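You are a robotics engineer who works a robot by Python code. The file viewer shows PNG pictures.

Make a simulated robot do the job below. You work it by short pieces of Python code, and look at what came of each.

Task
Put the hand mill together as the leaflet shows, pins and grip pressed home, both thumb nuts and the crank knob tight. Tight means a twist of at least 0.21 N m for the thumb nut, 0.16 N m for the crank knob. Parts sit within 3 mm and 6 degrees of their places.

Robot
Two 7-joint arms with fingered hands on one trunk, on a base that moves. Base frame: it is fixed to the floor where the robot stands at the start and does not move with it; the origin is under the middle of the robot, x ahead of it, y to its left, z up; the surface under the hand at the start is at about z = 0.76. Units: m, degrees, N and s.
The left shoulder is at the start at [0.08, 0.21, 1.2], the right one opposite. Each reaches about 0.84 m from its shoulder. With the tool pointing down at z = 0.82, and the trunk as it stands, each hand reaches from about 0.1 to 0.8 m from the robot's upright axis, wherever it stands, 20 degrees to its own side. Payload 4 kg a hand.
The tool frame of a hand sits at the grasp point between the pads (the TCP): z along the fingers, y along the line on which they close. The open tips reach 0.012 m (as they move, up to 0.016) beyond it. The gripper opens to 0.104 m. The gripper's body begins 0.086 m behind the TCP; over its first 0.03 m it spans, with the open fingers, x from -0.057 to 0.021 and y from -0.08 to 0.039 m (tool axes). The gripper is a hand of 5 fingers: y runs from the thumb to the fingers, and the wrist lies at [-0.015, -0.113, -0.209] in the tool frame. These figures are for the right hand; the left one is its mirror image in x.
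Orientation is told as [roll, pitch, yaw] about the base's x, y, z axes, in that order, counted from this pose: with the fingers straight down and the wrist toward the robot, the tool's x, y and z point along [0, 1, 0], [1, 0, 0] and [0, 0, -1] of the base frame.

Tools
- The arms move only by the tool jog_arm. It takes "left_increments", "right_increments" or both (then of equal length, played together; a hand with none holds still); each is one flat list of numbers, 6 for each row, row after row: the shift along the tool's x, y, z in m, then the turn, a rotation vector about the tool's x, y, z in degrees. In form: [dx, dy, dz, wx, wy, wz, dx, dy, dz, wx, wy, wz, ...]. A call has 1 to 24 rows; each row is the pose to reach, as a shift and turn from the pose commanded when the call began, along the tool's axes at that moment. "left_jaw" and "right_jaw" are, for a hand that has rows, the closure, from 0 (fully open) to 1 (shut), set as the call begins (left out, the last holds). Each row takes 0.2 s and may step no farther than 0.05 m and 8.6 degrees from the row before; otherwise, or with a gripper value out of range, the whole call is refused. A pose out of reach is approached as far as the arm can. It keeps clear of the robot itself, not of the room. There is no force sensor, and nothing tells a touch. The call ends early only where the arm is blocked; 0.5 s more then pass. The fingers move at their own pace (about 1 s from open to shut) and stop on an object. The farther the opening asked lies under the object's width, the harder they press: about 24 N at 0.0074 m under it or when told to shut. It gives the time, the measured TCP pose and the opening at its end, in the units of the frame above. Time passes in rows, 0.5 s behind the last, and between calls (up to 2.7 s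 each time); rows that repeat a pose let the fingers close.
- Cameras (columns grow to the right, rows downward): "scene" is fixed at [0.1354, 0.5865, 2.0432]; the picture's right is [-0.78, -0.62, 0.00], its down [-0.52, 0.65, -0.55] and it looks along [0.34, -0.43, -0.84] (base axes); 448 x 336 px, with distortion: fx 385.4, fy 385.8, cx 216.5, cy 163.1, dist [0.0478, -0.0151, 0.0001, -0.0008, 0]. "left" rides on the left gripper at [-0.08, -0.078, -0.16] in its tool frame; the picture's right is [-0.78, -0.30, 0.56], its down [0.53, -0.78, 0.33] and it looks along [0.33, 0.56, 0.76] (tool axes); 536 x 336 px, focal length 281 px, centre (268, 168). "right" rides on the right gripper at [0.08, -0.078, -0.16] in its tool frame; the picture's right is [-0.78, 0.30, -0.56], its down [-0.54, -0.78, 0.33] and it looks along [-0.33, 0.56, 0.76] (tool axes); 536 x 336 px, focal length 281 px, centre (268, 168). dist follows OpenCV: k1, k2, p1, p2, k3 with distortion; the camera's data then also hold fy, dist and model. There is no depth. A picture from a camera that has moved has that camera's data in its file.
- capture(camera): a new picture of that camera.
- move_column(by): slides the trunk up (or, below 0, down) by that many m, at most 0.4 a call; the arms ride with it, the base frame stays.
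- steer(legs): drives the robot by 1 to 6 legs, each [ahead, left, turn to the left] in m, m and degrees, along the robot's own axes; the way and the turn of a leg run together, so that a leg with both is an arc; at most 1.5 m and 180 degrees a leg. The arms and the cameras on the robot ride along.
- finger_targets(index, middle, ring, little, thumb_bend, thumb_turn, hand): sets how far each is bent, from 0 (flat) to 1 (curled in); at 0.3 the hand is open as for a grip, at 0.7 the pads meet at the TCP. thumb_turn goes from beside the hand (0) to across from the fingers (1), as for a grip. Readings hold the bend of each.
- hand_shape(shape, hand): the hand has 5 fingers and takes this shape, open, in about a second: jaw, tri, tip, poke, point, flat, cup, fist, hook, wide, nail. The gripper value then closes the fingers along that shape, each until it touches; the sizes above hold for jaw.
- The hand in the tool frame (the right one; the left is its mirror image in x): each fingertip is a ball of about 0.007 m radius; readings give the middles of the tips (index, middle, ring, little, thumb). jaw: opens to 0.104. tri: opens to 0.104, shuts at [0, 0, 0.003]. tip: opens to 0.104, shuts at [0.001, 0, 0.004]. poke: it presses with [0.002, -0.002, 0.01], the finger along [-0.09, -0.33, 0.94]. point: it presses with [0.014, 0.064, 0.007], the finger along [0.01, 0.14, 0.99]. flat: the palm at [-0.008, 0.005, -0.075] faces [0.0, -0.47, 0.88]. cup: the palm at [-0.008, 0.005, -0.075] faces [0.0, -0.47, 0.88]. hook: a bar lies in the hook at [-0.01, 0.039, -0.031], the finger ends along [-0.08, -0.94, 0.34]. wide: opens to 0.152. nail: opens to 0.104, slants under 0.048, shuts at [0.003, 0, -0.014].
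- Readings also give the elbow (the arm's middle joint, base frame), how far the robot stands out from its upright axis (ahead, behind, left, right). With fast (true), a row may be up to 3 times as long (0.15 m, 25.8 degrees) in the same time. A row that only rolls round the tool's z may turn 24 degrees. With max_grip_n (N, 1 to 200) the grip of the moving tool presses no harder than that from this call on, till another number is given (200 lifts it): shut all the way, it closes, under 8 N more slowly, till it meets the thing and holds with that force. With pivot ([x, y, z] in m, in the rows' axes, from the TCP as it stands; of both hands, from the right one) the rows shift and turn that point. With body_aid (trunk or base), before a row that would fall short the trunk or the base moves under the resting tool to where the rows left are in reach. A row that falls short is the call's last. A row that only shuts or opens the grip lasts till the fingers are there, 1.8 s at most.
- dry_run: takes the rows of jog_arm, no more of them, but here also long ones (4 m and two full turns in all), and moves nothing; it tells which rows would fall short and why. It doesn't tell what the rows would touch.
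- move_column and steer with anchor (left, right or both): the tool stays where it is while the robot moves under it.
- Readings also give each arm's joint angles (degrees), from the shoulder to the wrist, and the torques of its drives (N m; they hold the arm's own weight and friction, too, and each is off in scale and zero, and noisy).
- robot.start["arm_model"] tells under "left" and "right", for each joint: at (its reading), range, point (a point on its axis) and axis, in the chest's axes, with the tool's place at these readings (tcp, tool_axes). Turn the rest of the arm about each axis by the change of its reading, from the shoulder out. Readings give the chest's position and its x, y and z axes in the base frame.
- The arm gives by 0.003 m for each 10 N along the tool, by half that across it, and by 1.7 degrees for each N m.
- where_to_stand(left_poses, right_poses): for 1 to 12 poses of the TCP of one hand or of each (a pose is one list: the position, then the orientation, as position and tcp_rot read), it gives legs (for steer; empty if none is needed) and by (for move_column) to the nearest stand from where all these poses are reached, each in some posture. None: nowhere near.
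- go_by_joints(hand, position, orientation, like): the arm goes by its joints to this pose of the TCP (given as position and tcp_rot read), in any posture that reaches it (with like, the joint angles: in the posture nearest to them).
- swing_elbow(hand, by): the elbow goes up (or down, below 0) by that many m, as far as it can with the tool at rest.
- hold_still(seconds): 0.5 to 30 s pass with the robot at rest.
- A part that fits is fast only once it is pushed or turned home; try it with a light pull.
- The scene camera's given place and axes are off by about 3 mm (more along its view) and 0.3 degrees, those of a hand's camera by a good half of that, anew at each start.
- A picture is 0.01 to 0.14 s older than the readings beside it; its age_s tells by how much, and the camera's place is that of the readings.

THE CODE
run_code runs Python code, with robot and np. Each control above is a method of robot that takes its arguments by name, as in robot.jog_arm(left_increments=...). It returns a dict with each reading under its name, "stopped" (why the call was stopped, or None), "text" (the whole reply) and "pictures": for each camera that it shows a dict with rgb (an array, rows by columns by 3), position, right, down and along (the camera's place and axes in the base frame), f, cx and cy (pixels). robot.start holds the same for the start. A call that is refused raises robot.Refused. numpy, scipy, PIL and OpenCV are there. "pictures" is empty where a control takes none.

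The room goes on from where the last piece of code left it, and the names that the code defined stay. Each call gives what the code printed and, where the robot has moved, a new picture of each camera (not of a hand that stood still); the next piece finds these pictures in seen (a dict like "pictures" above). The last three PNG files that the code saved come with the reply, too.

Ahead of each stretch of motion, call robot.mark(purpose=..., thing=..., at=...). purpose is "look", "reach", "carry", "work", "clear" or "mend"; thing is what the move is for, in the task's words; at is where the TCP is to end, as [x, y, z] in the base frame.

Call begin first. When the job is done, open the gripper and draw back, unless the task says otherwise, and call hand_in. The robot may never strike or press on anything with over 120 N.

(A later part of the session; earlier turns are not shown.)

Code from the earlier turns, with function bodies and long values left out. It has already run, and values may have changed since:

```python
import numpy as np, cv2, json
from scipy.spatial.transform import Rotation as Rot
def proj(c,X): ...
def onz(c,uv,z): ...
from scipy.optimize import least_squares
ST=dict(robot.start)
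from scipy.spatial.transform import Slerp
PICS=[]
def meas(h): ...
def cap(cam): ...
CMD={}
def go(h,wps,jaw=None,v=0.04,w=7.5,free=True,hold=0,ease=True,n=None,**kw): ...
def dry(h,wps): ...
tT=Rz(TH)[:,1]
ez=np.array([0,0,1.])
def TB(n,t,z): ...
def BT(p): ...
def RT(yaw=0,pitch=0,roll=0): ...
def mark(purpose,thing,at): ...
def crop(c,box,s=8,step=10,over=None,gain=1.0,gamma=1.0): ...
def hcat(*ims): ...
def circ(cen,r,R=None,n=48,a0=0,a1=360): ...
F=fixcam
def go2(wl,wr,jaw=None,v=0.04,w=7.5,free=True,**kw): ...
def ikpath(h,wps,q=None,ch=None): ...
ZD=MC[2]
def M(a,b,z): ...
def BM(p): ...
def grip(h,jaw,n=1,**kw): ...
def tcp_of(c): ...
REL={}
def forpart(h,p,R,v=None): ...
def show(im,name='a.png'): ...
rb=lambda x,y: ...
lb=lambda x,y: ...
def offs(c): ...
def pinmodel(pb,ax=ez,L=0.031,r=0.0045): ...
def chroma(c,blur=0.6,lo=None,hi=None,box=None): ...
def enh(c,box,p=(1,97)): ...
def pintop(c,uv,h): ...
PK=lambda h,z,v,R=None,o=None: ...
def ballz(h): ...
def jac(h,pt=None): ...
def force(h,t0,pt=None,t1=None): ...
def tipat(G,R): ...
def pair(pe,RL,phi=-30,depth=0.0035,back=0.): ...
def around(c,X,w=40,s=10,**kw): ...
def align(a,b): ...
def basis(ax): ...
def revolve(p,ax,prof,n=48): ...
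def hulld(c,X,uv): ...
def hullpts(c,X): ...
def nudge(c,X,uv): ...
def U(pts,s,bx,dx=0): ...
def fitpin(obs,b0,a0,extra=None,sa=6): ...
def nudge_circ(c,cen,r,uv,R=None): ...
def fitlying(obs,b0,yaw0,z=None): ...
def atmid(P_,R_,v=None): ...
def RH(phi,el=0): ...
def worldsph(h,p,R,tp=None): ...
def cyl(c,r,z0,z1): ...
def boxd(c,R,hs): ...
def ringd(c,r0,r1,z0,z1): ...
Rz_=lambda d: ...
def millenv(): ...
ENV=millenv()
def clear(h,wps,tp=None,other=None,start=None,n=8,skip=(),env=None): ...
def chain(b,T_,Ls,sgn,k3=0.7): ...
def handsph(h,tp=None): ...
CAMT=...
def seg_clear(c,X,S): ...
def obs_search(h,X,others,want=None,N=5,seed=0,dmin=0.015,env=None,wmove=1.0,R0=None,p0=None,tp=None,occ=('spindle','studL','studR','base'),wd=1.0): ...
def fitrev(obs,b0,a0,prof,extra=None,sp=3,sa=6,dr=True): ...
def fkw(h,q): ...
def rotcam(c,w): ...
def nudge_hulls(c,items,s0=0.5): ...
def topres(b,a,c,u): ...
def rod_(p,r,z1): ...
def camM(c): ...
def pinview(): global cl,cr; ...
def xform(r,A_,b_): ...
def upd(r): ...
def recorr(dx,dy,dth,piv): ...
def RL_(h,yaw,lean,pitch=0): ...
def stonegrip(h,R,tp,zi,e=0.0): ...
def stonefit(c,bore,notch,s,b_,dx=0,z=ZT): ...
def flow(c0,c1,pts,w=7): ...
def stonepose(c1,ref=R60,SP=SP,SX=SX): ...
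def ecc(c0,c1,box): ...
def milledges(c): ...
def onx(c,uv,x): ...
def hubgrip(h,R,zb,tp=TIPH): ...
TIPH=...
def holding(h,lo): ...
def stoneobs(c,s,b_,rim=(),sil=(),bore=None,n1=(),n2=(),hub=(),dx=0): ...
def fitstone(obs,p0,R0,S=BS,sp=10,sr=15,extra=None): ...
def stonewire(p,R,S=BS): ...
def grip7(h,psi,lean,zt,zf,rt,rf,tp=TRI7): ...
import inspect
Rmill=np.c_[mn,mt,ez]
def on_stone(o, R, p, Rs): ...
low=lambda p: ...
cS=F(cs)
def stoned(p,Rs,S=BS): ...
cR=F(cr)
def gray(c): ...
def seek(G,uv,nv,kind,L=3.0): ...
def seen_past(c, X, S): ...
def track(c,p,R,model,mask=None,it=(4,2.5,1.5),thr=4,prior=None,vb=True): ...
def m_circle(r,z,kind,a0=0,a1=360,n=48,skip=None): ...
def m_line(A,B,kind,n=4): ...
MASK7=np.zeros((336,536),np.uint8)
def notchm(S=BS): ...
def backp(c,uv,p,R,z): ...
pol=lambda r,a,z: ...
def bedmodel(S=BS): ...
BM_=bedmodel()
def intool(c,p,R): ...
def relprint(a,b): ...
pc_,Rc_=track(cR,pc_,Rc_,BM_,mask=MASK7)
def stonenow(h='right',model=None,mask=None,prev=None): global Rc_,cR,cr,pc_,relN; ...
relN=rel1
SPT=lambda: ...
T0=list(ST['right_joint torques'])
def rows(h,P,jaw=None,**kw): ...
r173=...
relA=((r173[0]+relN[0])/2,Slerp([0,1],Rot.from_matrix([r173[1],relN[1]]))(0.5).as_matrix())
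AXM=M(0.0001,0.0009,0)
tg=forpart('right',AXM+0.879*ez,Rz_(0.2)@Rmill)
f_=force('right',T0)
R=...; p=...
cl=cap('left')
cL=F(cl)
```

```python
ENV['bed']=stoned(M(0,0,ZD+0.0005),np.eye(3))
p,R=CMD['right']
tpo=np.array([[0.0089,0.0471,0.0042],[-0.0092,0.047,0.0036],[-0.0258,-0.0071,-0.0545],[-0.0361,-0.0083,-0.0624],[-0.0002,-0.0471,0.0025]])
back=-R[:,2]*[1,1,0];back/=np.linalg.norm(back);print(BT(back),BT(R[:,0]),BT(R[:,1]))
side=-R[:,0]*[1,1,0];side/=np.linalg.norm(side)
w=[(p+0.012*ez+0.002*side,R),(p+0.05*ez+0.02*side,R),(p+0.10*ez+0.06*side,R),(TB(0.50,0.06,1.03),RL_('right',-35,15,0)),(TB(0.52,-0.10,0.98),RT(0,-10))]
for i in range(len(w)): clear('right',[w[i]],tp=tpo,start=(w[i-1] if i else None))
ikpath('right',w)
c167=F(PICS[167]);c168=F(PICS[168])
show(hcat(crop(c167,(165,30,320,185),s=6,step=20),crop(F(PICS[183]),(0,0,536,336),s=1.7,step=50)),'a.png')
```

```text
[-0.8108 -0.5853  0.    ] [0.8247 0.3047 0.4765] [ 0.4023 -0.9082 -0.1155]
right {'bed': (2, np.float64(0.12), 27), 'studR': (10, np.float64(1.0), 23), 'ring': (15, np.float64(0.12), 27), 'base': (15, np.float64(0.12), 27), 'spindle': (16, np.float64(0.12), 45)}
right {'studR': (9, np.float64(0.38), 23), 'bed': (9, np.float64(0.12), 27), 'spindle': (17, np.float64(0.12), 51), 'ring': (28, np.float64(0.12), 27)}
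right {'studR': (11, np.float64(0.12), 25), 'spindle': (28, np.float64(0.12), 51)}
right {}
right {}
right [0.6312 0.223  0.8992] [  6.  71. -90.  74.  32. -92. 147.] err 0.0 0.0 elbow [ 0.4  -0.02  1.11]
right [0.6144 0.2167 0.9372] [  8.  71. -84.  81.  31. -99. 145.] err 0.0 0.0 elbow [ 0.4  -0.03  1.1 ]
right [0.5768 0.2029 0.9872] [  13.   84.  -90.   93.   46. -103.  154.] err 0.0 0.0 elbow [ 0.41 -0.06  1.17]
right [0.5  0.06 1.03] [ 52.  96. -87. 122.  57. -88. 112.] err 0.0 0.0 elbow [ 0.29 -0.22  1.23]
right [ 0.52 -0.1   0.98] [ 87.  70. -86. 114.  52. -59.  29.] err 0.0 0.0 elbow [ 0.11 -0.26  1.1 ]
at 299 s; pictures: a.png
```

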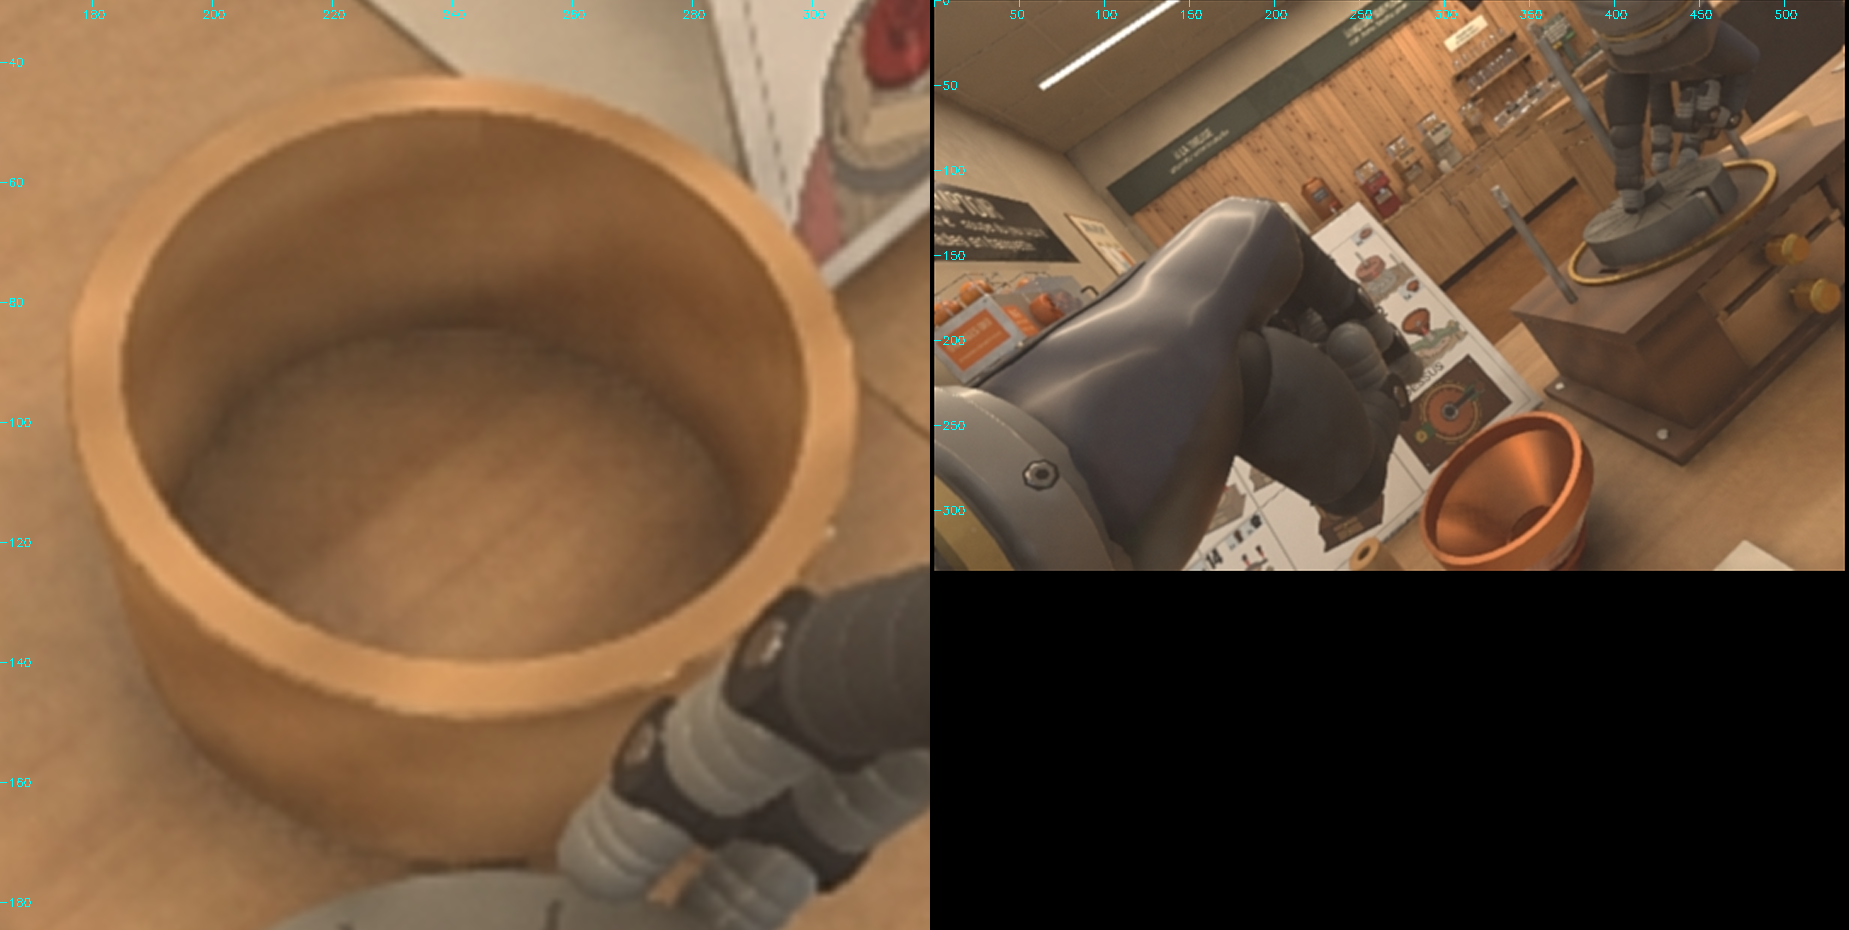

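```python
def views(X,n=6,cams=('left','right')):
    out=[]
    for k,c in (PICS.items() if hasattr(PICS,'items') else enumerate(PICS)):
        if c['cam'] not in cams: continue
        c=F(c);d=X-c['position']
        if d@np.asarray(c['along'])<0.05: continue
        u,v=proj(c,X[None])[0]
        if 15<u<520 and 15<v<322:
            h=c['cam'];pt,Rt=tcp_of(c);S=worldsph(h,pt,Rt,np.array(c[h+'_tips']))[:-3]
            if seen_past(c,X[None],S)[0]>0.002: out.append((round(np.linalg.norm(d),3),k,h,round(float(np.degrees(np.arcsin(-d[2]/np.linalg.norm(d)))))))
    return sorted(out)[:n]
XW=TB(0.4537,0.4333,0.772);XR=TB(0.5775,0.681,0.79);XS=TB(0.39,0.675,0.80)
for X in (XW,XR,XS): print(views(X,14))
```

```text
[(np.float64(0.222), 38, 'left', 55), (np.float64(0.24), 50, 'left', 49), (np.float64(0.252), 36, 'left', 59), (np.float64(0.255), 39, 'left', 60), (np.float64(0.264), 49, 'left', 53), (np.float64(0.268), 111, 'left', 54), (np.float64(0.268), 113, 'left', 54), (np.float64(0.268), 116, 'left', 54), (np.float64(0.268), 118, 'left', 54), (np.float64(0.268), 120, 'left', 54), (np.float64(0.27), 51, 'left', 54), (np.float64(0.287), 15, 'left', 61), (np.float64(0.287), 18, 'left', 61), (np.float64(0.287), 21, 'left', 61)]
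[(np.float64(0.573), 19, 'right', 16), (np.float64(0.579), 17, 'right', 19), (np.float64(0.597), 87, 'right', 25), (np.float64(0.597), 89, 'right', 25), (np.float64(0.598), 91, 'right', 25), (np.float64(0.598), 93, 'right', 25), (np.float64(0.598), 96, 'right', 25), (np.float64(0.606), 14, 'right', 20), (np.float64(0.613), 22, 'right', 19), (np.float64(0.618), 26, 'right', 23), (np.float64(0.625), 85, 'right', 26), (np.float64(0.663), 4, 'left', 60), (np.float64(0.745), 1, 'left', 50)]
[(np.float64(0.681), 1, 'left', 56)]
at 299 s; pictures: none, as the robot has not moved
```

```python
show(hcat(*[around(F(PICS[k]),XW,w=32,s=10) for k in (38,50,111)]),'a.png')
show(hcat(around(F(PICS[4]),XR,w=36,s=9),around(F(PICS[19]),XR,w=36,s=9),around(F(PICS[87]),XR,w=36,s=9)),'b.png')
show(hcat(around(F(PICS[1]),XS,w=36,s=9),around(cS,XS,w=20,s=16),around(cS,XR,w=20,s=16)),'c.png')
```

```text
box (403, 44, 467, 108) s 10
box (287, 67, 351, 131) s 10
box (274, 288, 338, 352) s 10
box (251, 210, 323, 282) s 9
box (357, -10, 429, 61) s 9
box (7, 94, 79, 166) s 9
box (232, 204, 304, 276) s 9
box (100, 260, 140, 300) s 16
box (77, 215, 117, 255) s 16
at 299 s; pictures: a.png, b.png, c.png
```

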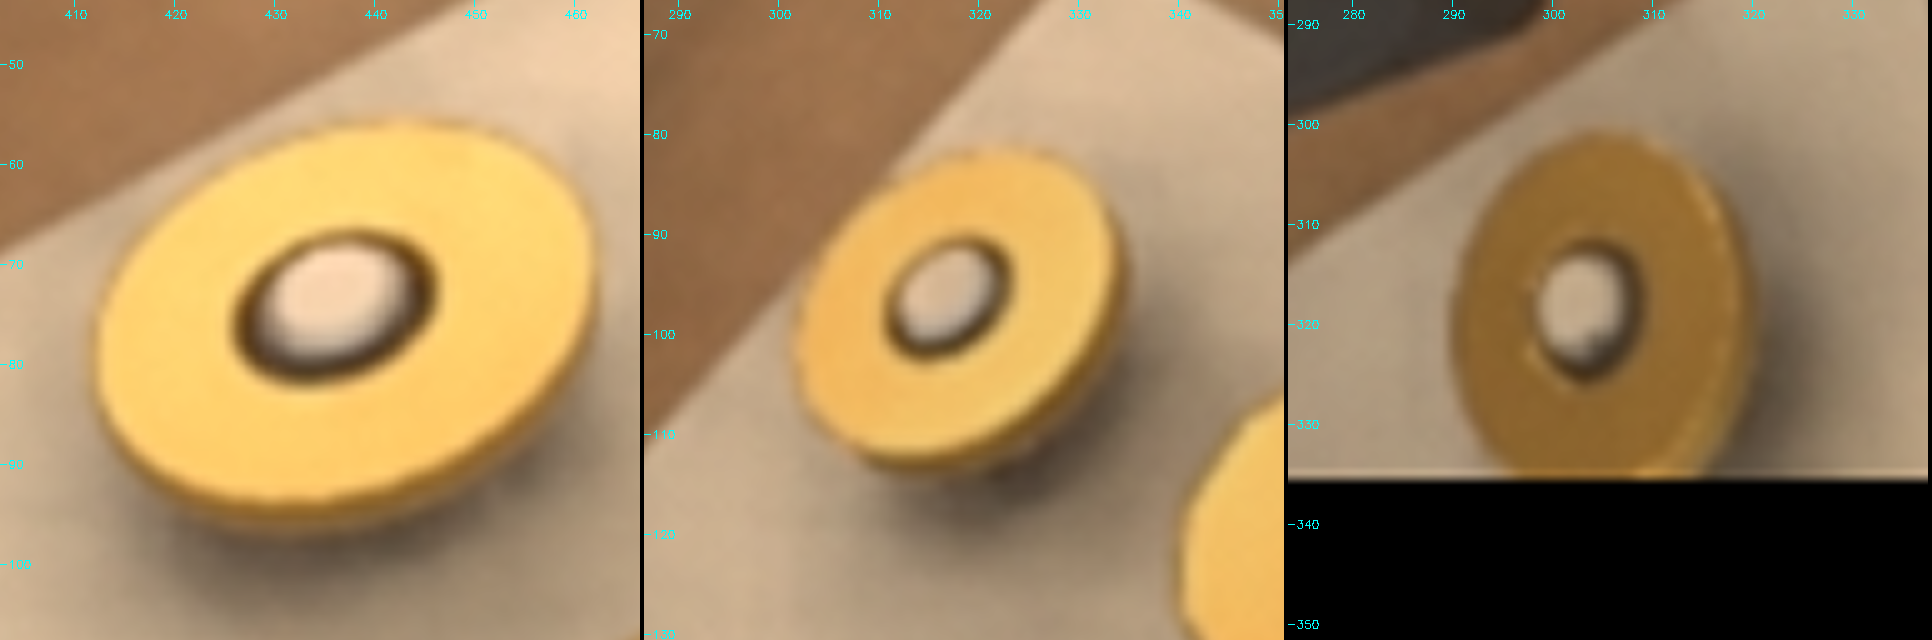

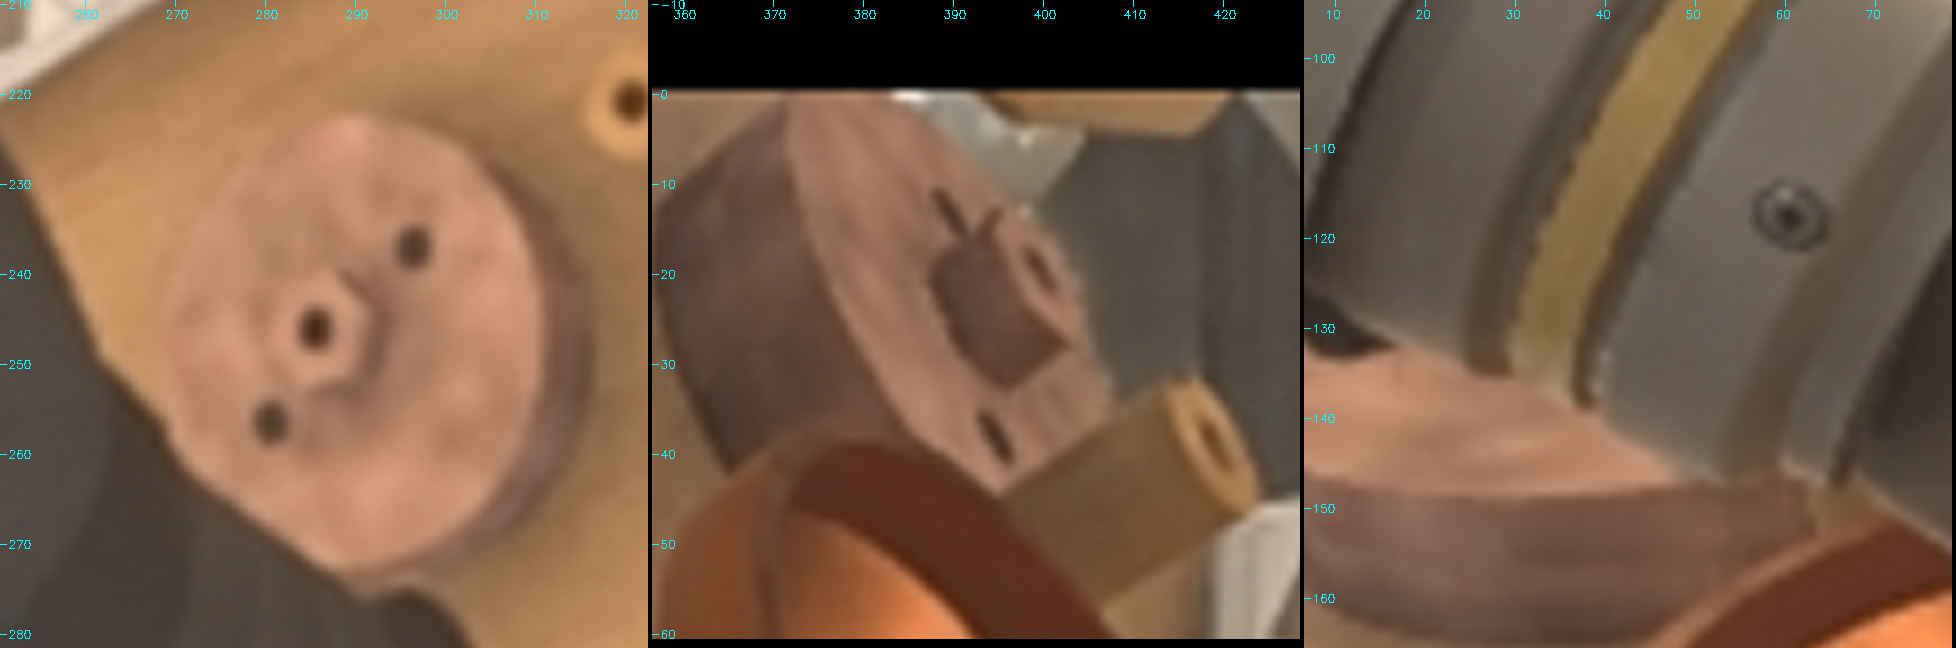

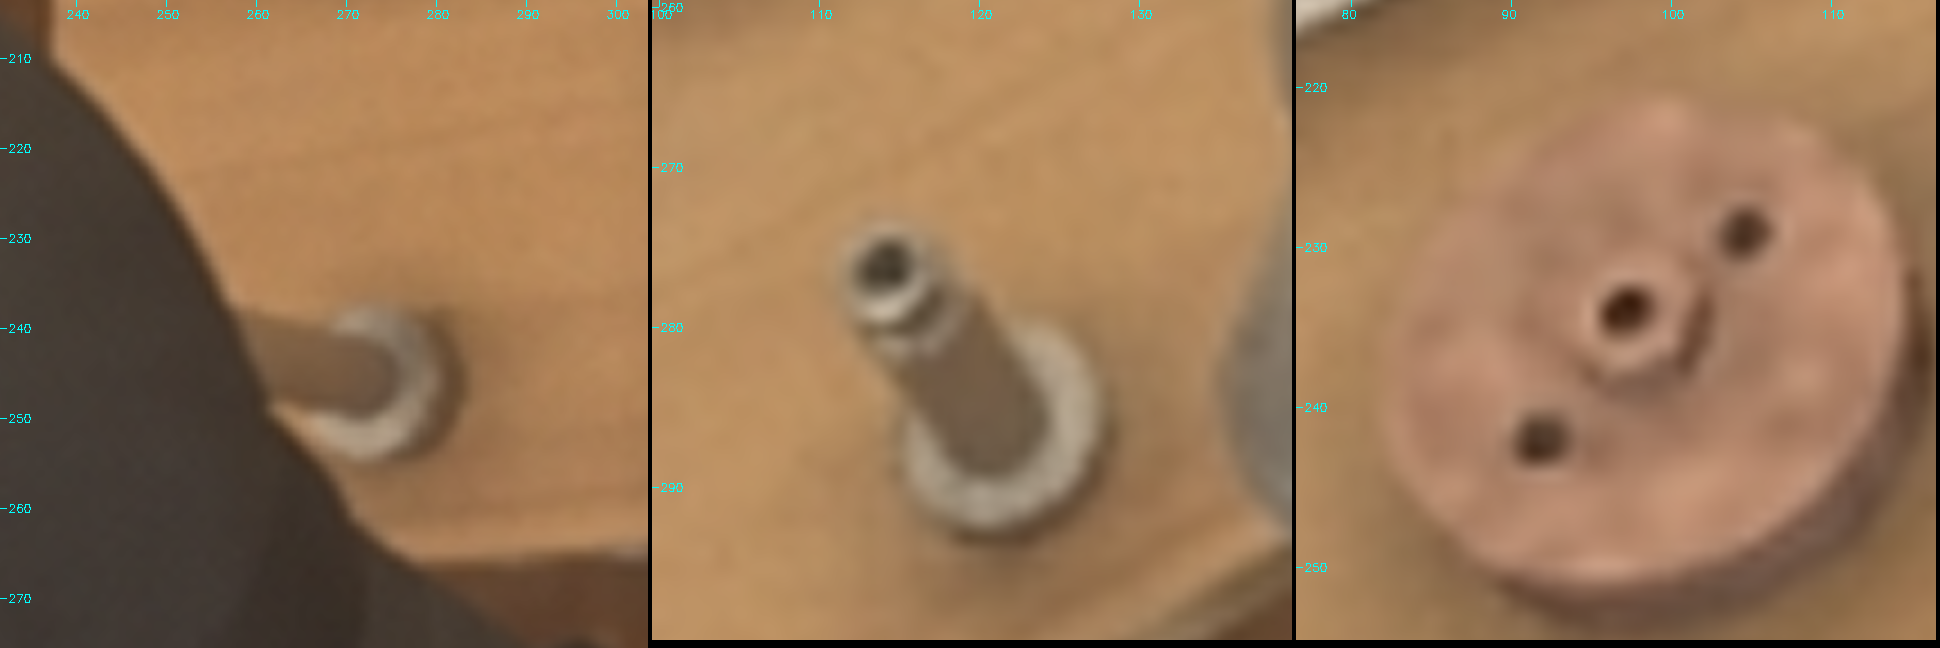

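```python
print(TIPH)
def edges_circ(c,cen,r,R=None,L=2.5,n=36,a=(0,360),kind='step',thr=8):
    G=c['rgb'].astype(float);W=circ(cen,r,R,n=n,a0=a[0],a1=a[1])[:-1];W2=circ(cen,r,R,n=n,a0=a[0]+0.5,a1=a[1]+0.5)[:-1];uv=proj(c,W);tv=proj(c,W2)-uv;tv/=np.linalg.norm(tv,axis=1)[:,None];nv=np.c_[tv[:,1],-tv[:,0]];out=[]
    for u,n_ in zip(uv,nv):
        if not(4<u[0]<G.shape[1]-5 and 4<u[1]<G.shape[0]-5): continue
        o,s=seek(G,u,n_,kind,L)
        if s>thr and abs(o)<L-0.05: out.append(u+o*n_)
    return np.array(out)
def fit_flat(obs,cen,radii,zsd=None):
    """obs: (cam, uv, index of radius); level circles round one centre; each picture may be off a little"""
    ids=sorted({id(o[0]) for o in obs})
    def f(x):
        r=[]
        for c,uv,j in obs:
            k=ids.index(id(c));P=np.array([np.ravel(onz(c,u,cen[2]+x[2]*1e-3)) for u in uv]);q=(P-cen)[:,:2]*1000-x[:2]-x[3+len(radii)+2*k:5+len(radii)+2*k]
            r.append((np.linalg.norm(q,axis=1)-radii[j]*1000-x[3+j])/0.3)
        return np.concatenate(r+[x[3+len(radii):]/0.8,[x[2]/(zsd or 20)]])
    s=least_squares(f,np.zeros(3+len(radii)+2*len(ids)),loss='soft_l1');x=s.x
    print('T',BT(cen+x[:3]*1e-3).round(4),'radii',(np.array(radii)*1000+x[3:3+len(radii)]).round(2),'sd',np.sqrt(np.diag(np.linalg.inv(s.jac.T@s.jac)))[:3+len(radii)].round(2),'offs',x[3+len(radii):].round(1))
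    return cen+x[:3]*1e-3,np.array(radii)+x[3:3+len(radii)]*1e-3
cw=TB(0.4537,0.4333,0.7765);rw=[0.014,0.0057]
cams=[F(PICS[k]) for k in (38,50,36,39,49,15,51)]
for L in (4,2):
    obs=[(c,edges_circ(c,cw,rw[j],L=L if j==0 else 1.5),j) for c in cams for j in (0,)]
    cw,r_=fit_flat([o for o in obs if len(o[1])>5],cw,rw[:1]);rw[0]=r_[0]
show(hcat(*[around(c,cw,w=32,s=7,over=[circ(cw,rw[0]),circ(cw,rw[1]),circ(cw-0.003*ez,rw[0])]) for c in cams[:4]]),'a.png')
```

```text
[[0.0005, 0.0215, 0.004], [-0.009, -0.0035, -0.048], [-0.0255, -0.007, -0.0558], [-0.0363, -0.008, -0.061], [0.0, -0.0215, 0.003]]
T [0.4393 0.4361 0.7966] radii [12.34] sd [2.19 1.36 3.51 0.23] offs [-0.3  1.7 -0.8 -0.1  2.3 -3.  -0.9 -0.5 -3.1  1.3  1.8 -0.1  3.2 -0. ]
T [0.4389 0.4361 0.7973] radii [12.23] sd [2.63 1.54 3.93 0.26] offs [-0.5  1.1 -1.1  0.1  1.5 -1.8 -1.2 -0.4 -0.5  0.4  1.6 -0.   2.5  0. ]
box (405, 39, 469, 103) s 7
box (282, 61, 346, 125) s 7
box (408, 70, 472, 134) s 7
box (414, 76, 478, 140) s 7
at 299 s; pictures: a.png
```

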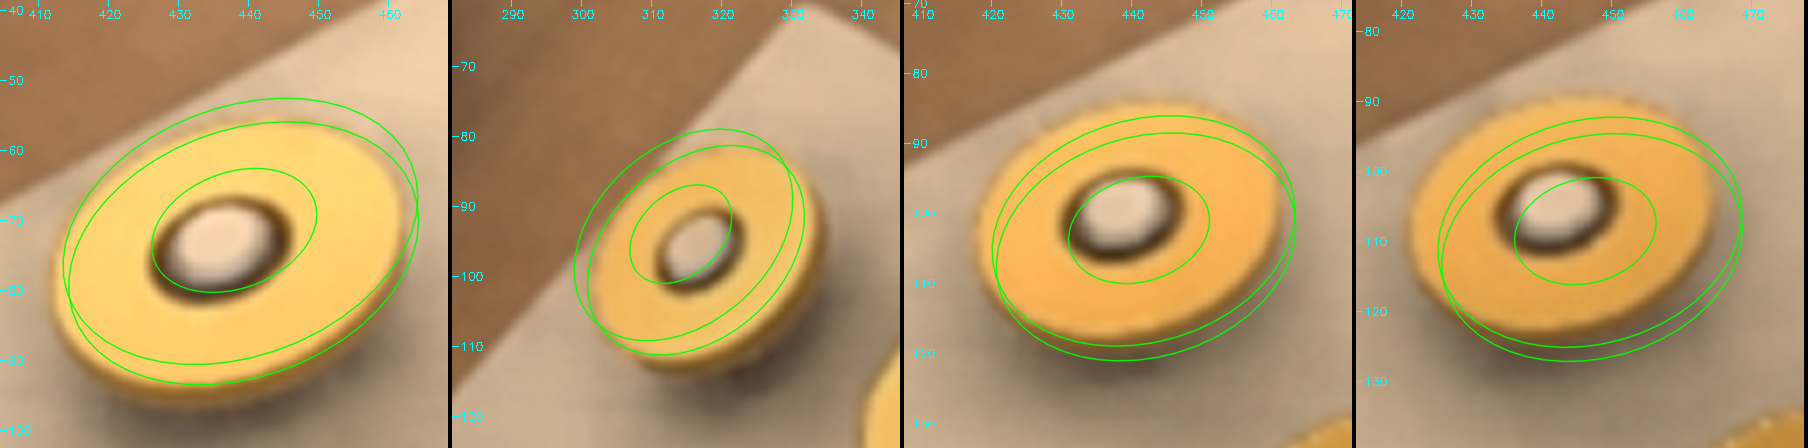

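```python
for nm,(n_,t_) in dict(nutA=(0.406,0.476),nutB=(0.4067,0.4286)).items(): ENV[nm]=cyl(TB(n_,t_,0),0.0155,0.76,0.7805)
for nm,(n_,t_) in dict(swA=(0.452,0.5534),swB=(0.453,0.4935)).items(): ENV[nm]=cyl(TB(n_,t_,0),0.011,0.76,0.778)
ENV['sleeve']=cyl(TB(0.39,0.675,0),0.022,0.76,0.89);ENV['runner']=cyl(TB(0.5775,0.681,0),0.055,0.76,0.81)
tipo=lambda h,w:np.array([[0.0005,w/2+0.0075,0.004],[-0.009,-0.0035,-0.048],[-0.0255,-0.007,-0.0558],[-0.0363,-0.008,-0.061],[0,-w/2-0.0075,0.003]])*([1,1,1] if h=='right' else [-1,1,1])
cw=TB(0.4537,0.4333,0.7765)
for psi in (-40,-10,20,45,65):
    R=RL_('left',psi,24,0);o=hubgrip('left',R,-0.0025);print('psi',psi)
    clear('left',[(cw+o,R)],tp=tipo('left',0.038),start=(cw+o+0.03*ez,R))
    clear('left',[(M(0,0,0.893)+o,R)],tp=tipo('left',0.028),start=(M(0,0,1.05)+o,R),other=(TB(0.48,-0.04,0.99),RT(28,-42)),n=16)
    ikpath('left',[(cw+o,R),(M(0,0,1.05)+o,R),(M(0,0,0.893)+o,R)])
```

```text
psi -40
left {'hopper': (-8, np.float64(0.75), 38), 'table': (5, np.float64(1.0), 51), 'nutA': (7, np.float64(1.0), 49), 'nutB': (13, np.float64(0.88), 51), 'swB': (19, np.float64(1.0), 49)}
left {'bed': (-2, np.float64(1.0), 51), 'spindle': (8, np.float64(0.06), 51), 'studL': (10, np.float64(1.0), 52), 'pinF': (26, np.float64(1.0), 19), 'pinN': (28, np.float64(1.0), 51), 'base': (29, np.float64(1.0), 51)}
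left [0.4558 0.4354 0.7768] [ 48.  14. -30.  84.  50. -92. -46.] err 0.0 0.0 elbow [0.15 0.5  0.91]
left [0.6307 0.2427 1.0503] [ 18.  73. -51.  63.  80. -78.   2.] err 0.0 0.0 elbow [0.39 0.55 1.1 ]
left [0.6307 0.2427 0.8933] [ 19.  59. -60.  58.  78. -63. -10.] err 0.0 0.0 elbow [0.35 0.55 1.04]
psi -10
left {'nutB': (-1, np.float64(1.0), 50), 'table': (5, np.float64(1.0), 51), 'nutA': (9, np.float64(1.0), 49), 'hopper': (10, np.float64(0.75), 15), 'swB': (17, np.float64(1.0), 33)}
left {'bed': (-2, np.float64(1.0), 51), 'studL': (0, np.float64(1.0), 10), 'spindle': (8, np.float64(0.06), 51), 'pinF': (20, np.float64(1.0), 19), 'pinN': (21, np.float64(1.0), 51), 'base': (29, np.float64(1.0), 51)}
left [0.4544 0.4361 0.7768] [ 25.  -2.  -1. 100.  38. -77. -28.] err 0.0 0.0 elbow [0.09 0.43 0.9 ]
left [0.6294 0.2435 1.0503] [ 11.  59. -35.  82.  41. -86.  35.] err 0.0 0.0 elbow [0.36 0.5  1.03]
left [0.6294 0.2435 0.8933] [ 14.  41. -42.  78.  34. -66.  27.] err 0.0 0.0 elbow [0.3  0.51 0.97]
psi 20
left {'nutB': (-7, np.float64(1.0), 50), 'table': (5, np.float64(1.0), 51), 'swB': (10, np.float64(1.0), 31), 'hopper': (15, np.float64(0.75), 15), 'nutA': (18, np.float64(1.0), 33)}
left {'bed': (-2, np.float64(1.0), 51), 'studL': (0, np.float64(0.94), 8), 'spindle': (8, np.float64(0.06), 51), 'pinN': (21, np.float64(1.0), 51), 'pinF': (22, np.float64(1.0), 19), 'base': (29, np.float64(1.0), 51)}
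left [0.4529 0.4361 0.7768] [ 39. -17. -20. 110.  17. -57.   2.] err 0.0 0.0 elbow [0.03 0.39 0.92]
left [0.6279 0.2435 1.0503] [  2.  56. -35.  89.  13. -96.  65.] err 0.0 0.0 elbow [0.36 0.47 1.02]
left [0.6279 0.2435 0.8933] [ 10.  39. -49.  85.   6. -74.  70.] err 0.0 0.0 elbow [0.29 0.49 0.96]
psi 45
left {'nutB': (1, np.float64(1.0), 50), 'table': (5, np.float64(1.0), 51), 'swB': (12, np.float64(1.0), 31), 'nutA': (13, np.float64(1.0), 32), 'hopper': (29, np.float64(0.12), 17)}
left {'bed': (-2, np.float64(1.0), 51), 'spindle': (8, np.float64(0.06), 51), 'studL': (24, np.float64(0.94), 8), 'pinN': (26, np.float64(1.0), 50), 'pinF': (29, np.float64(1.0), 19), 'base': (29, np.float64(1.0), 51)}
left [0.4518 0.4355 0.7768] [ 57. -30. -41. 112. -16. -46.  32.] err 0.0 0.0 elbow [0.02 0.32 0.95]
left [0.6268 0.2429 1.0503] [ -20.   53.  -16.   84.  -20. -106.   76.] err 0.0 0.0 elbow [0.34 0.37 1.01]
left [0.6268 0.2429 0.8933] [ -3.  40. -44.  80. -10. -89.  96.] err 0.0 0.0 elbow [0.3  0.45 0.96]
psi 65
left {'table': (5, np.float64(1.0), 51), 'nutA': (8, np.float64(1.0), 31), 'swB': (11, np.float64(1.0), 17), 'nutB': (11, np.float64(1.0), 49)}
left {'bed': (-2, np.float64(1.0), 51), 'spindle': (8, np.float64(0.19), 51), 'base': (29, np.float64(1.0), 51)}
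left [0.4512 0.4348 0.7768] [ 61. -33. -53. 109. -48. -49.  69.] err 0.0 0.0 elbow [0.02 0.3  0.96]
left [0.6262 0.2421 1.0503] [ 106.  -65. -121.   84.  -87.  -73.   75.] err 18.2 8.0 elbow [0.18 0.18 1.07]
left [0.6262 0.2421 0.8933] [106. -65. -96.  72. -97. -55.  87.] err 4.7 1.7 elbow [0.18 0.18 1.08]
at 299 s; pictures: none, as the robot has not moved
```

```python
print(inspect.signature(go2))
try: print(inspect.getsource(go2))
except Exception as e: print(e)
RW=RL_('left',62,24,0);oW=hubgrip('left',RW,-0.0025)
pl,Rl=CMD['left']
wl=[(TB(0.46,0.48,0.90),Slerp([0,1],Rot.from_matrix([Rl,RW]))(0.55).as_matrix()),(cw+oW+0.035*ez,RW)]
dry('left',wl+[(cw+oW,RW)])
clear('left',wl,tp=tipo('left',0.104))
p,R=CMD['right']
wr=[(p+0.012*ez+0.002*side,R),(p+0.05*ez+0.02*side,R),(p+0.10*ez+0.06*side,R),(TB(0.51,0.07,1.02),RL_('right',-25,12,-20)),(TB(0.49,-0.04,0.98),RT(25,-42))]
dry('right',wr)
c=dict(F(PICS[182]));pt,Rt=wr[-1];cp,cRm=CAMT['right'];c['position']=pt+Rt@cp;c['right'],c['down'],c['along']=[Rt@v for v in cRm]
print(proj(c,np.array([M(0,0,1.06),M(0,0,ZD),cw,M(0,0.098,0.96),M(0,-0.098,0.96)])).round())
```

```text
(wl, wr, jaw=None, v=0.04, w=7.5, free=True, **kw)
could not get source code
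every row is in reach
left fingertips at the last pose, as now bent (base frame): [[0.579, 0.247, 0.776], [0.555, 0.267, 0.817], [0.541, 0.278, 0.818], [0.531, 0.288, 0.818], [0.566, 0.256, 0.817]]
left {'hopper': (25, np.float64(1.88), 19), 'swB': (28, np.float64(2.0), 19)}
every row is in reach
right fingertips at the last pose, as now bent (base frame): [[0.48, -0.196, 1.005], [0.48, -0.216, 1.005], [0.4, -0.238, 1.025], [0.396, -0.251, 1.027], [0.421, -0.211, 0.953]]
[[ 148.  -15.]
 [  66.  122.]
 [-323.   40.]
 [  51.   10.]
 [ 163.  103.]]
at 299 s; pictures: scene
```

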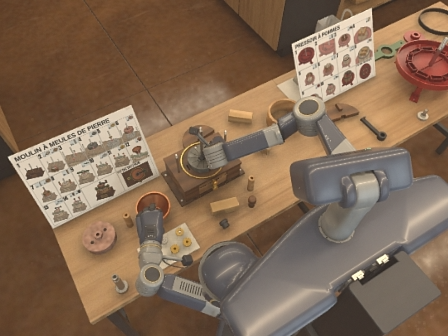

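```python
def vcam(h,pt,Rt):
    c=dict(F(PICS[182] if h=='right' else PICS[183]));cp,cRm=CAMT[h];c['position']=pt+Rt@cp;c['right'],c['down'],c['along']=[Rt@v for v in cRm];return c
Xs=np.array([M(0,0,1.08),M(0,0,ZD),cw,M(0,0.098,0.96),M(0,-0.098,0.96)])
for pos in [(0.50,-0.04,0.98),(0.54,-0.05,1.02)]:
  for yaw,pit,rol in [(45,-50,0),(45,-60,0),(60,-55,0),(40,-55,15),(40,-55,-15),(55,-45,-20)]:
    pt,Rt=TB(*pos),RT(yaw,pit,rol);c=vcam('right',pt,Rt)
    print(pos,yaw,pit,rol,proj(c,Xs).round().tolist(),seen_past(c,Xs,worldsph('right',pt,Rt,tpo)[:-3]).round(3),BT(c['position']).round(2))
```

```text
(0.5, -0.04, 0.98) 45 -50 0 [[204.0, 51.0], [120.0, 173.0], [-101.0, 112.0], [126.0, 88.0], [198.0, 151.0]] [0.059 0.059 0.059 0.059 0.047] [ 0.32 -0.11  1.02]
(0.5, -0.04, 0.98) 45 -60 0 [[184.0, 80.0], [97.0, 204.0], [-156.0, 148.0], [104.0, 119.0], [182.0, 174.0]] [0.059 0.059 0.059 0.059 0.05 ] [ 0.32 -0.11  0.99]
(0.5, -0.04, 0.98) 60 -55 0 [[234.0, 98.0], [157.0, 210.0], [-4.0, 159.0], [169.0, 136.0], [225.0, 184.0]] [0.043 0.052 0.059 0.059 0.031] [ 0.34 -0.15  1.01]
(0.5, -0.04, 0.98) 40 -55 15 [[201.0, 85.0], [139.0, 212.0], [-55.0, 187.0], [137.0, 133.0], [207.0, 177.0]] [0.059 0.057 0.059 0.059 0.041] [ 0.33 -0.13  1.02]
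(0.5, -0.04, 0.98) 40 -55 -15 [[163.0, 14.0], [35.0, 140.0], [-426.0, -18.0], [48.0, 33.0], [149.0, 128.0]] [0.059 0.059 0.059 0.059 0.059] [ 0.31 -0.05  0.99]
(0.5, -0.04, 0.98) 55 -45 -20 [[225.0, 27.0], [106.0, 128.0], [-134.0, -3.0], [132.0, 42.0], [196.0, 127.0]] [0.059 0.059 0.059 0.059 0.053] [ 0.31 -0.08  1.01]
(0.54, -0.05, 1.02) 45 -50 0 [[166.0, 56.0], [77.0, 186.0], [-171.0, 122.0], [87.0, 95.0], [156.0, 164.0]] [0.059 0.059 0.059 0.059 0.059] [ 0.36 -0.12  1.06]
(0.54, -0.05, 1.02) 45 -60 0 [[147.0, 84.0], [49.0, 220.0], [-247.0, 161.0], [63.0, 126.0], [139.0, 189.0]] [0.059 0.059 0.059 0.059 0.059] [ 0.36 -0.12  1.03]
(0.54, -0.05, 1.02) 60 -55 0 [[200.0, 103.0], [119.0, 221.0], [-52.0, 168.0], [136.0, 142.0], [185.0, 195.0]] [0.057 0.059 0.059 0.059 0.046] [ 0.38 -0.16  1.05]
(0.54, -0.05, 1.02) 40 -55 15 [[166.0, 95.0], [101.0, 230.0], [-111.0, 206.0], [103.0, 145.0], [169.0, 195.0]] [0.059 0.059 0.059 0.059 0.05 ] [ 0.37 -0.14  1.06]
(0.54, -0.05, 1.02) 40 -55 -15 [[118.0, 9.0], [-30.0, 151.0], [-670.0, -36.0], [-10.0, 31.0], [99.0, 138.0]] [0.059 0.059 0.059 0.059 0.059] [ 0.35 -0.06  1.03]
(0.54, -0.05, 1.02) 55 -45 -20 [[186.0, 21.0], [58.0, 131.0], [-226.0, -14.0], [89.0, 37.0], [151.0, 130.0]] [0.059 0.059 0.059 0.059 0.059] [ 0.35 -0.09  1.05]
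at 299 s; pictures: none, as the robot has not moved
```

```python
OBSR=(TB(0.54,-0.01,0.98),RT(48,-50,10))
p,R=CMD['right']
wr=[(p+0.012*ez+0.002*side,R),(p+0.05*ez+0.02*side,R),(p+0.10*ez+0.06*side,R),(TB(0.53,0.07,1.02),RL_('right',-20,12,-20)),OBSR]
ikpath('right',wr)
mark('clear','bed stone',OBSR[0])
grip('right',1-0.079/0.104,n=2)
go('right',wr,v=0.035,w=7.5)
mark('reach','brass washer',cw+oW)
upd(robot.hand_shape(shape='tip',hand='left'))
go('left',wl,jaw=1-0.040/0.104,v=0.04,w=7.5,max_grip_n=5)
print(np.array(ST['left_fingertips']),ST['left_width'],ST['left_joint angles'])
cl=cap('left');cL=F(cl);cr=cap('right');cR=F(cr)
show(hcat(around(cL,cw,w=45,s=10,over=[circ(cw,0.014),circ(cw,0.0057)]),crop(cR,(60,50,300,260),s=4.3,step=20,over=milledges(cR)[:4])),'a.png')
```

```text
right [0.6312 0.223  0.8992] [  6.  71. -90.  74.  32. -92. 147.] err 0.0 0.0 elbow [ 0.4  -0.02  1.11]
right [0.6144 0.2167 0.9372] [  8.  71. -84.  81.  31. -99. 145.] err 0.0 0.0 elbow [ 0.4  -0.03  1.1 ]
right [0.5768 0.2029 0.9872] [  13.   84.  -90.   93.   46. -103.  154.] err 0.0 0.0 elbow [ 0.41 -0.06  1.17]
right [0.53 0.07 1.02] [ 51.  87. -98. 127.  25. -83. 104.] err 0.0 0.0 elbow [ 0.29 -0.22  1.19]
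right [ 0.54 -0.01  0.98] [  81.   72. -107.   81.   -4.   52.   74.] err 0.0 0.0 elbow [ 0.14 -0.26  1.12]
right grip w 0.0809 bend [0.4, 0.39, 0.95, 0.96, 0.39, 0.98] err [ 0.2 -0.7 -1.3] t 301.1
[[ 0.0095  0.0463  0.0034]
 [-0.0085  0.0464  0.0042]
 [-0.0246 -0.0068 -0.0547]
 [-0.0368 -0.0082 -0.0615]
 [ 0.0019 -0.0479  0.0034]]
right T [ 0.5381 -0.0127  0.9787] w 0.0791 err mm [-1.9 -2.7 -1.3] deg [-0.4  0.3 -0.1] t 306.8
left T [0.453  0.435  0.8122] w 0.0395 err mm [1.8 0.1 0.4] deg [ 0.  -0.1 -0. ] t 312.2
[[ 0.0009  0.0269  0.0037]
 [ 0.008  -0.0044 -0.0473]
 [ 0.0253 -0.0072 -0.0545]
 [ 0.036  -0.0078 -0.0623]
 [ 0.0002 -0.0282  0.0033]] 0.0395 [39.4, -21.1, -44.4, 115.8, -40.0, -64.4, 74.3]
pic 184 left
pic 185 right
box (237, 189, 327, 279) s 10
at 312 s; pictures: scene, right, left, a.png
```

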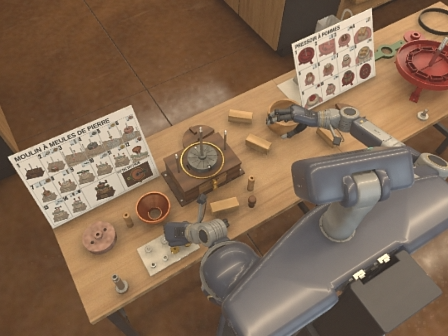

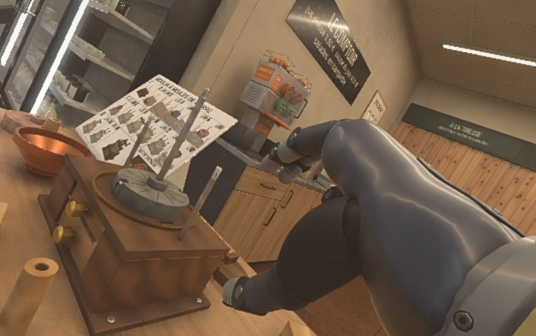

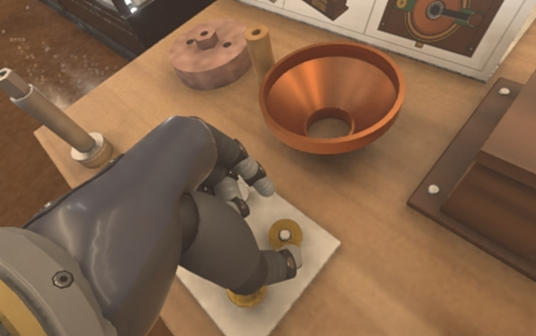

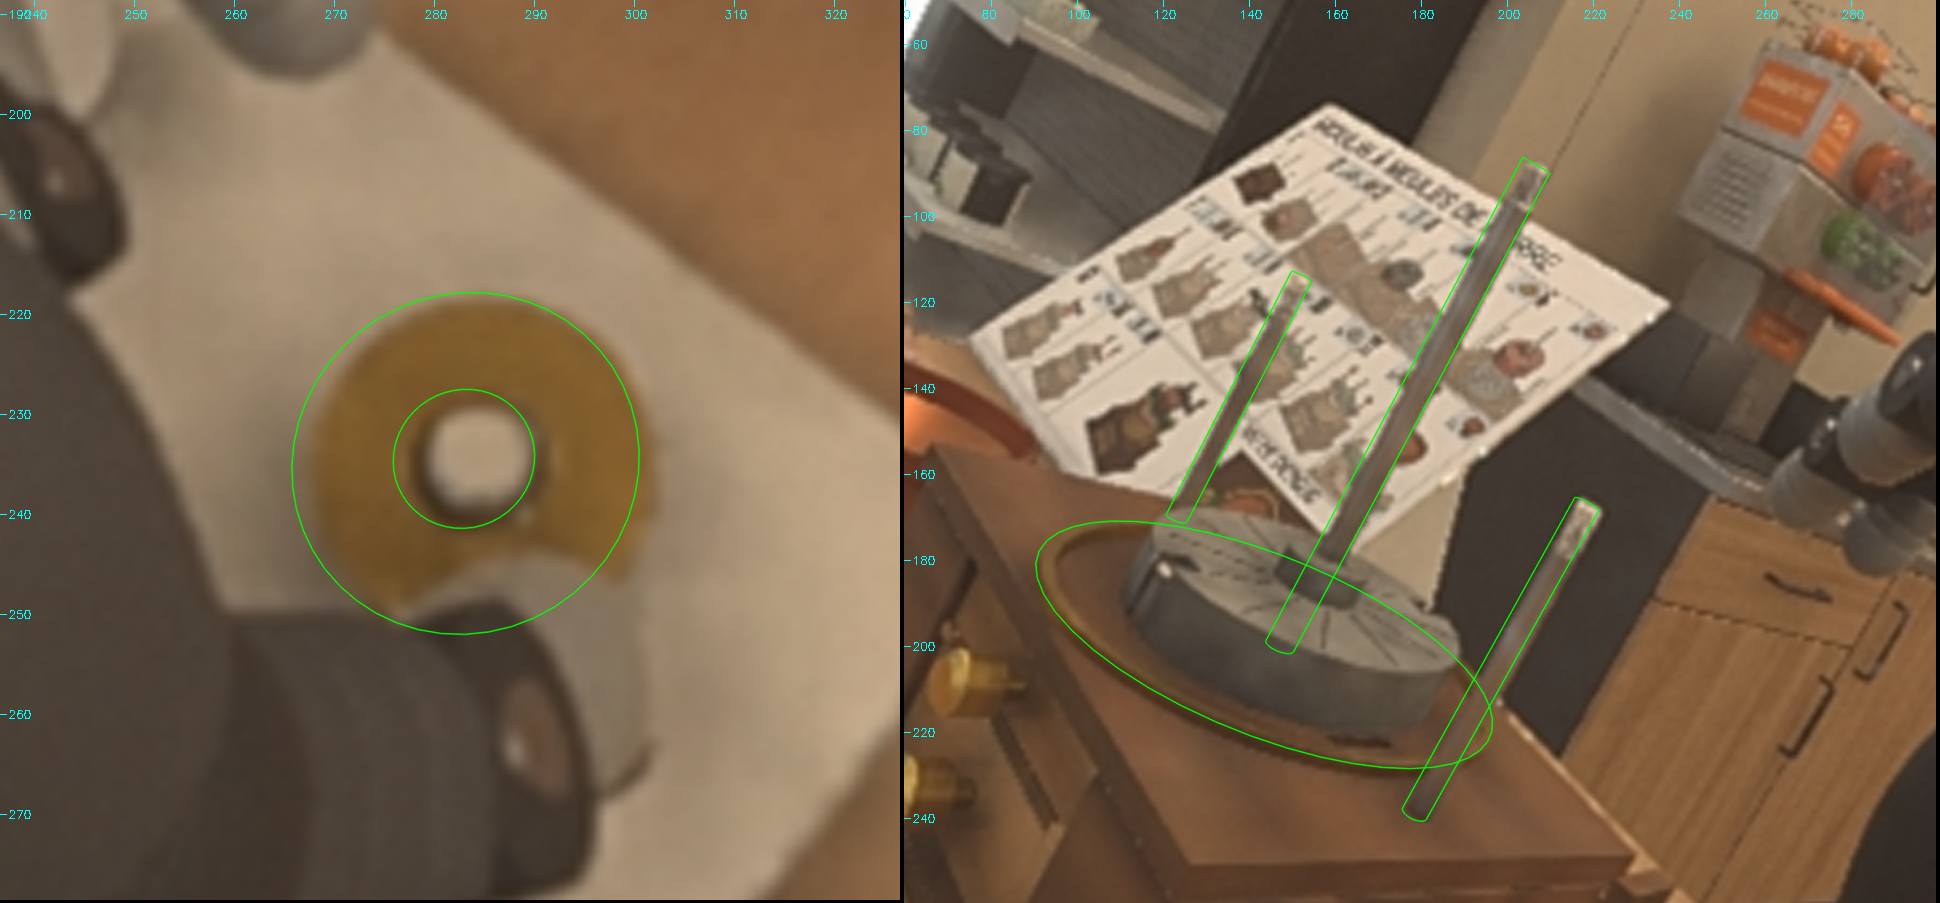

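```python
c184=cL
uvw=U([(485,461)],10,(237,189))[0]
old=[(F(PICS[38]),U([(335,305)],10,(403,44))[0]),(F(PICS[50]),U([(947,298)],10,(287,67),644)[0]),(F(PICS[111]),U([(1590,311)],10,(274,288),1288)[0])]
def tri2(obs):
    f=lambda x:np.concatenate([proj(c,x[None])[0]-u for c,u in obs]);s=least_squares(f,np.ravel(onz(obs[0][0],obs[0][1],0.78)));return s.x,s.fun.round(1)
for o in old:
    X,r_=tri2([(cL,uvw),o]);print(BT(X).round(4),r_)
cw=np.ravel(onz(cL,uvw,0.777))
e=edges_circ(cL,cw,0.014,L=2);P=np.array([np.ravel(onz(cL,u,0.777)) for u in e])-cw
P=P[np.abs(np.linalg.norm(P,axis=1)-0.014)<0.0008];s=least_squares(lambda x:np.linalg.norm(P[:,:2]*1000-x[:2],axis=1)-x[2],[0,0,14],loss='soft_l1',f_scale=0.2);print(s.x,len(P))
print(BT(cw))
```

```text
[0.4549 0.4326 0.7729] [ 0.   0.5 -0.4 -0.2]
[0.4551 0.4326 0.775 ] [-0.1 -0.4  0.4 -0.1]
[0.4547 0.4332 0.7744] [-0.9 -0.3  0.8 -0.6]
[-0.3197  0.1179 13.9613] 28
[0.4546 0.4316 0.777 ]
at 312 s; pictures: none, as the robot has not moved
```

```python
Xc=np.ravel(onz(cL,(340.5,241),0.764))
show(hcat(*[around(c,Xc,w=16,s=15,over=[Xc]) for c in (cL,old[0][0],old[1][0],old[2][0])]),'a.png')
```

```text
box (324, 225, 356, 257) s 15
box (457, 10, 489, 42) s 15
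box (315, 43, 347, 75) s 15
box (316, 256, 348, 288) s 15
at 312 s; pictures: a.png
```

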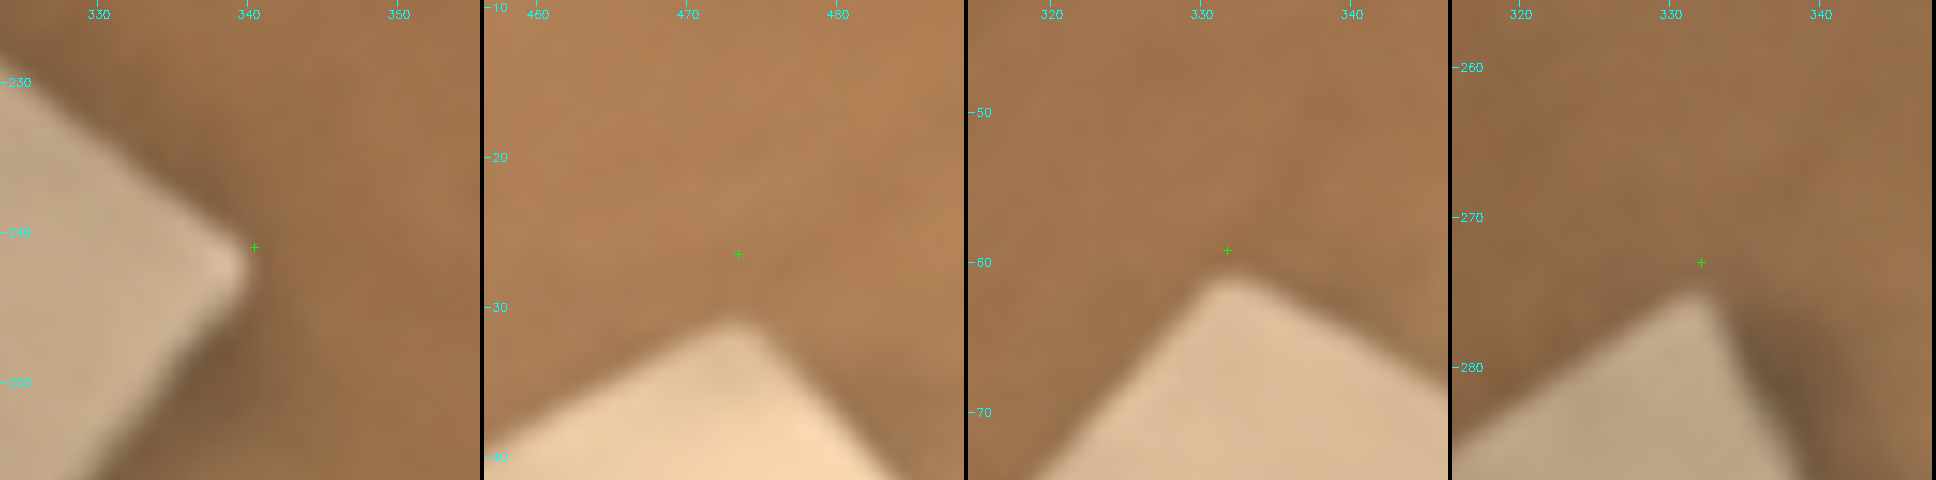

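```python
uc=U([(260,268)],15,(324,225))[0]
oc=[U([(738,315)],15,(457,10),484)[0],U([(1228,266)],15,(315,43),968)[0],U([(1705,283)],15,(316,256),1452)[0]]
for o,u in zip(old,oc):
    X,r_=tri2([(cL,uc),(o[0],u)]);X2,_=tri2([(cL,uvw),o]);print(BT(X).round(4),r_,'washer above mat',round(X2[2]-X[2],4))
```

```text
[0.4822 0.3981 0.7596] [ 0.  0. -0. -0.] washer above mat 0.0133
[0.4818 0.3981 0.7624] [-0.2 -0.7  0.8 -0.1] washer above mat 0.0125
[0.4809 0.398  0.7636] [-0.7 -0.2  0.6 -0.6] washer above mat 0.0108
at 312 s; pictures: none, as the robot has not moved
```

```python
cw=np.ravel(onz(cL,uvw,0.7758))+np.array([-0.00015,0,0])
pm,Rm_=meas('left');pc0,Rc0=CMD['left'];off=(pm-pc0)*0.5*[1,1,0]
TL0=list(ST['left_joint torques'])
go('left',[(cw+oW-off,RW)],v=0.015);print(force('left',TL0))
grip('left',1.0,n=3,max_grip_n=5)
cl=cap('left');cL0=F(cl)
mark('carry','brass washer',M(0,0,0.895))
p,R=CMD['left'];go('left',[(p+0.02*ez,R)],v=0.008)
print(np.array(ST['left_fingertips']))
cl=cap('left');cL=F(cl)
show(hcat(around(cL0,cw,w=45,s=10,over=[circ(cw,0.014),circ(cw,0.0057)]),around(cL,cw+0.02*ez,w=45,s=10,over=[circ(cw+0.02*ez,0.014),circ(cw+0.02*ez,0.0057)])),'a.png')
```

```text
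left T [0.4521 0.4326 0.7781] w 0.0397 err mm [ 0.3 -0.9  2. ] deg [-0.  -0.1 -0.3] t 313.5
(array([ 0.8, -0.2, -4.2]), array([-0.1,  0.1, -0.3, -0.1, -0.1, -0. ,  0. ]))
left grip w 0.0207 bend [0.61, 0.93, 0.95, 0.96, 0.61, 1.0] err [ 0.6 -0.7  1.5] t 314.6
[[ 0.0007  0.017   0.0038]
 [ 0.008  -0.0044 -0.0473]
 [ 0.0253 -0.0072 -0.0545]
 [ 0.036  -0.0078 -0.0623]
 [-0.0017 -0.0209  0.003 ]]
pic 186 left
left T [0.451  0.4335 0.7972] w 0.0207 err mm [-0.9  0.4  0.4] deg [ 0.1  0.  -0.2] t 315.9
[[-0.0007  0.0166  0.0036]
 [ 0.0092 -0.0032 -0.0538]
 [ 0.0255 -0.0063 -0.0606]
 [ 0.0374 -0.0067 -0.0673]
 [-0.0017 -0.0209  0.003 ]]
pic 187 left
box (230, 171, 320, 261) s 10
box (232, 171, 322, 261) s 10
at 316 s; pictures: scene, left, a.png
```

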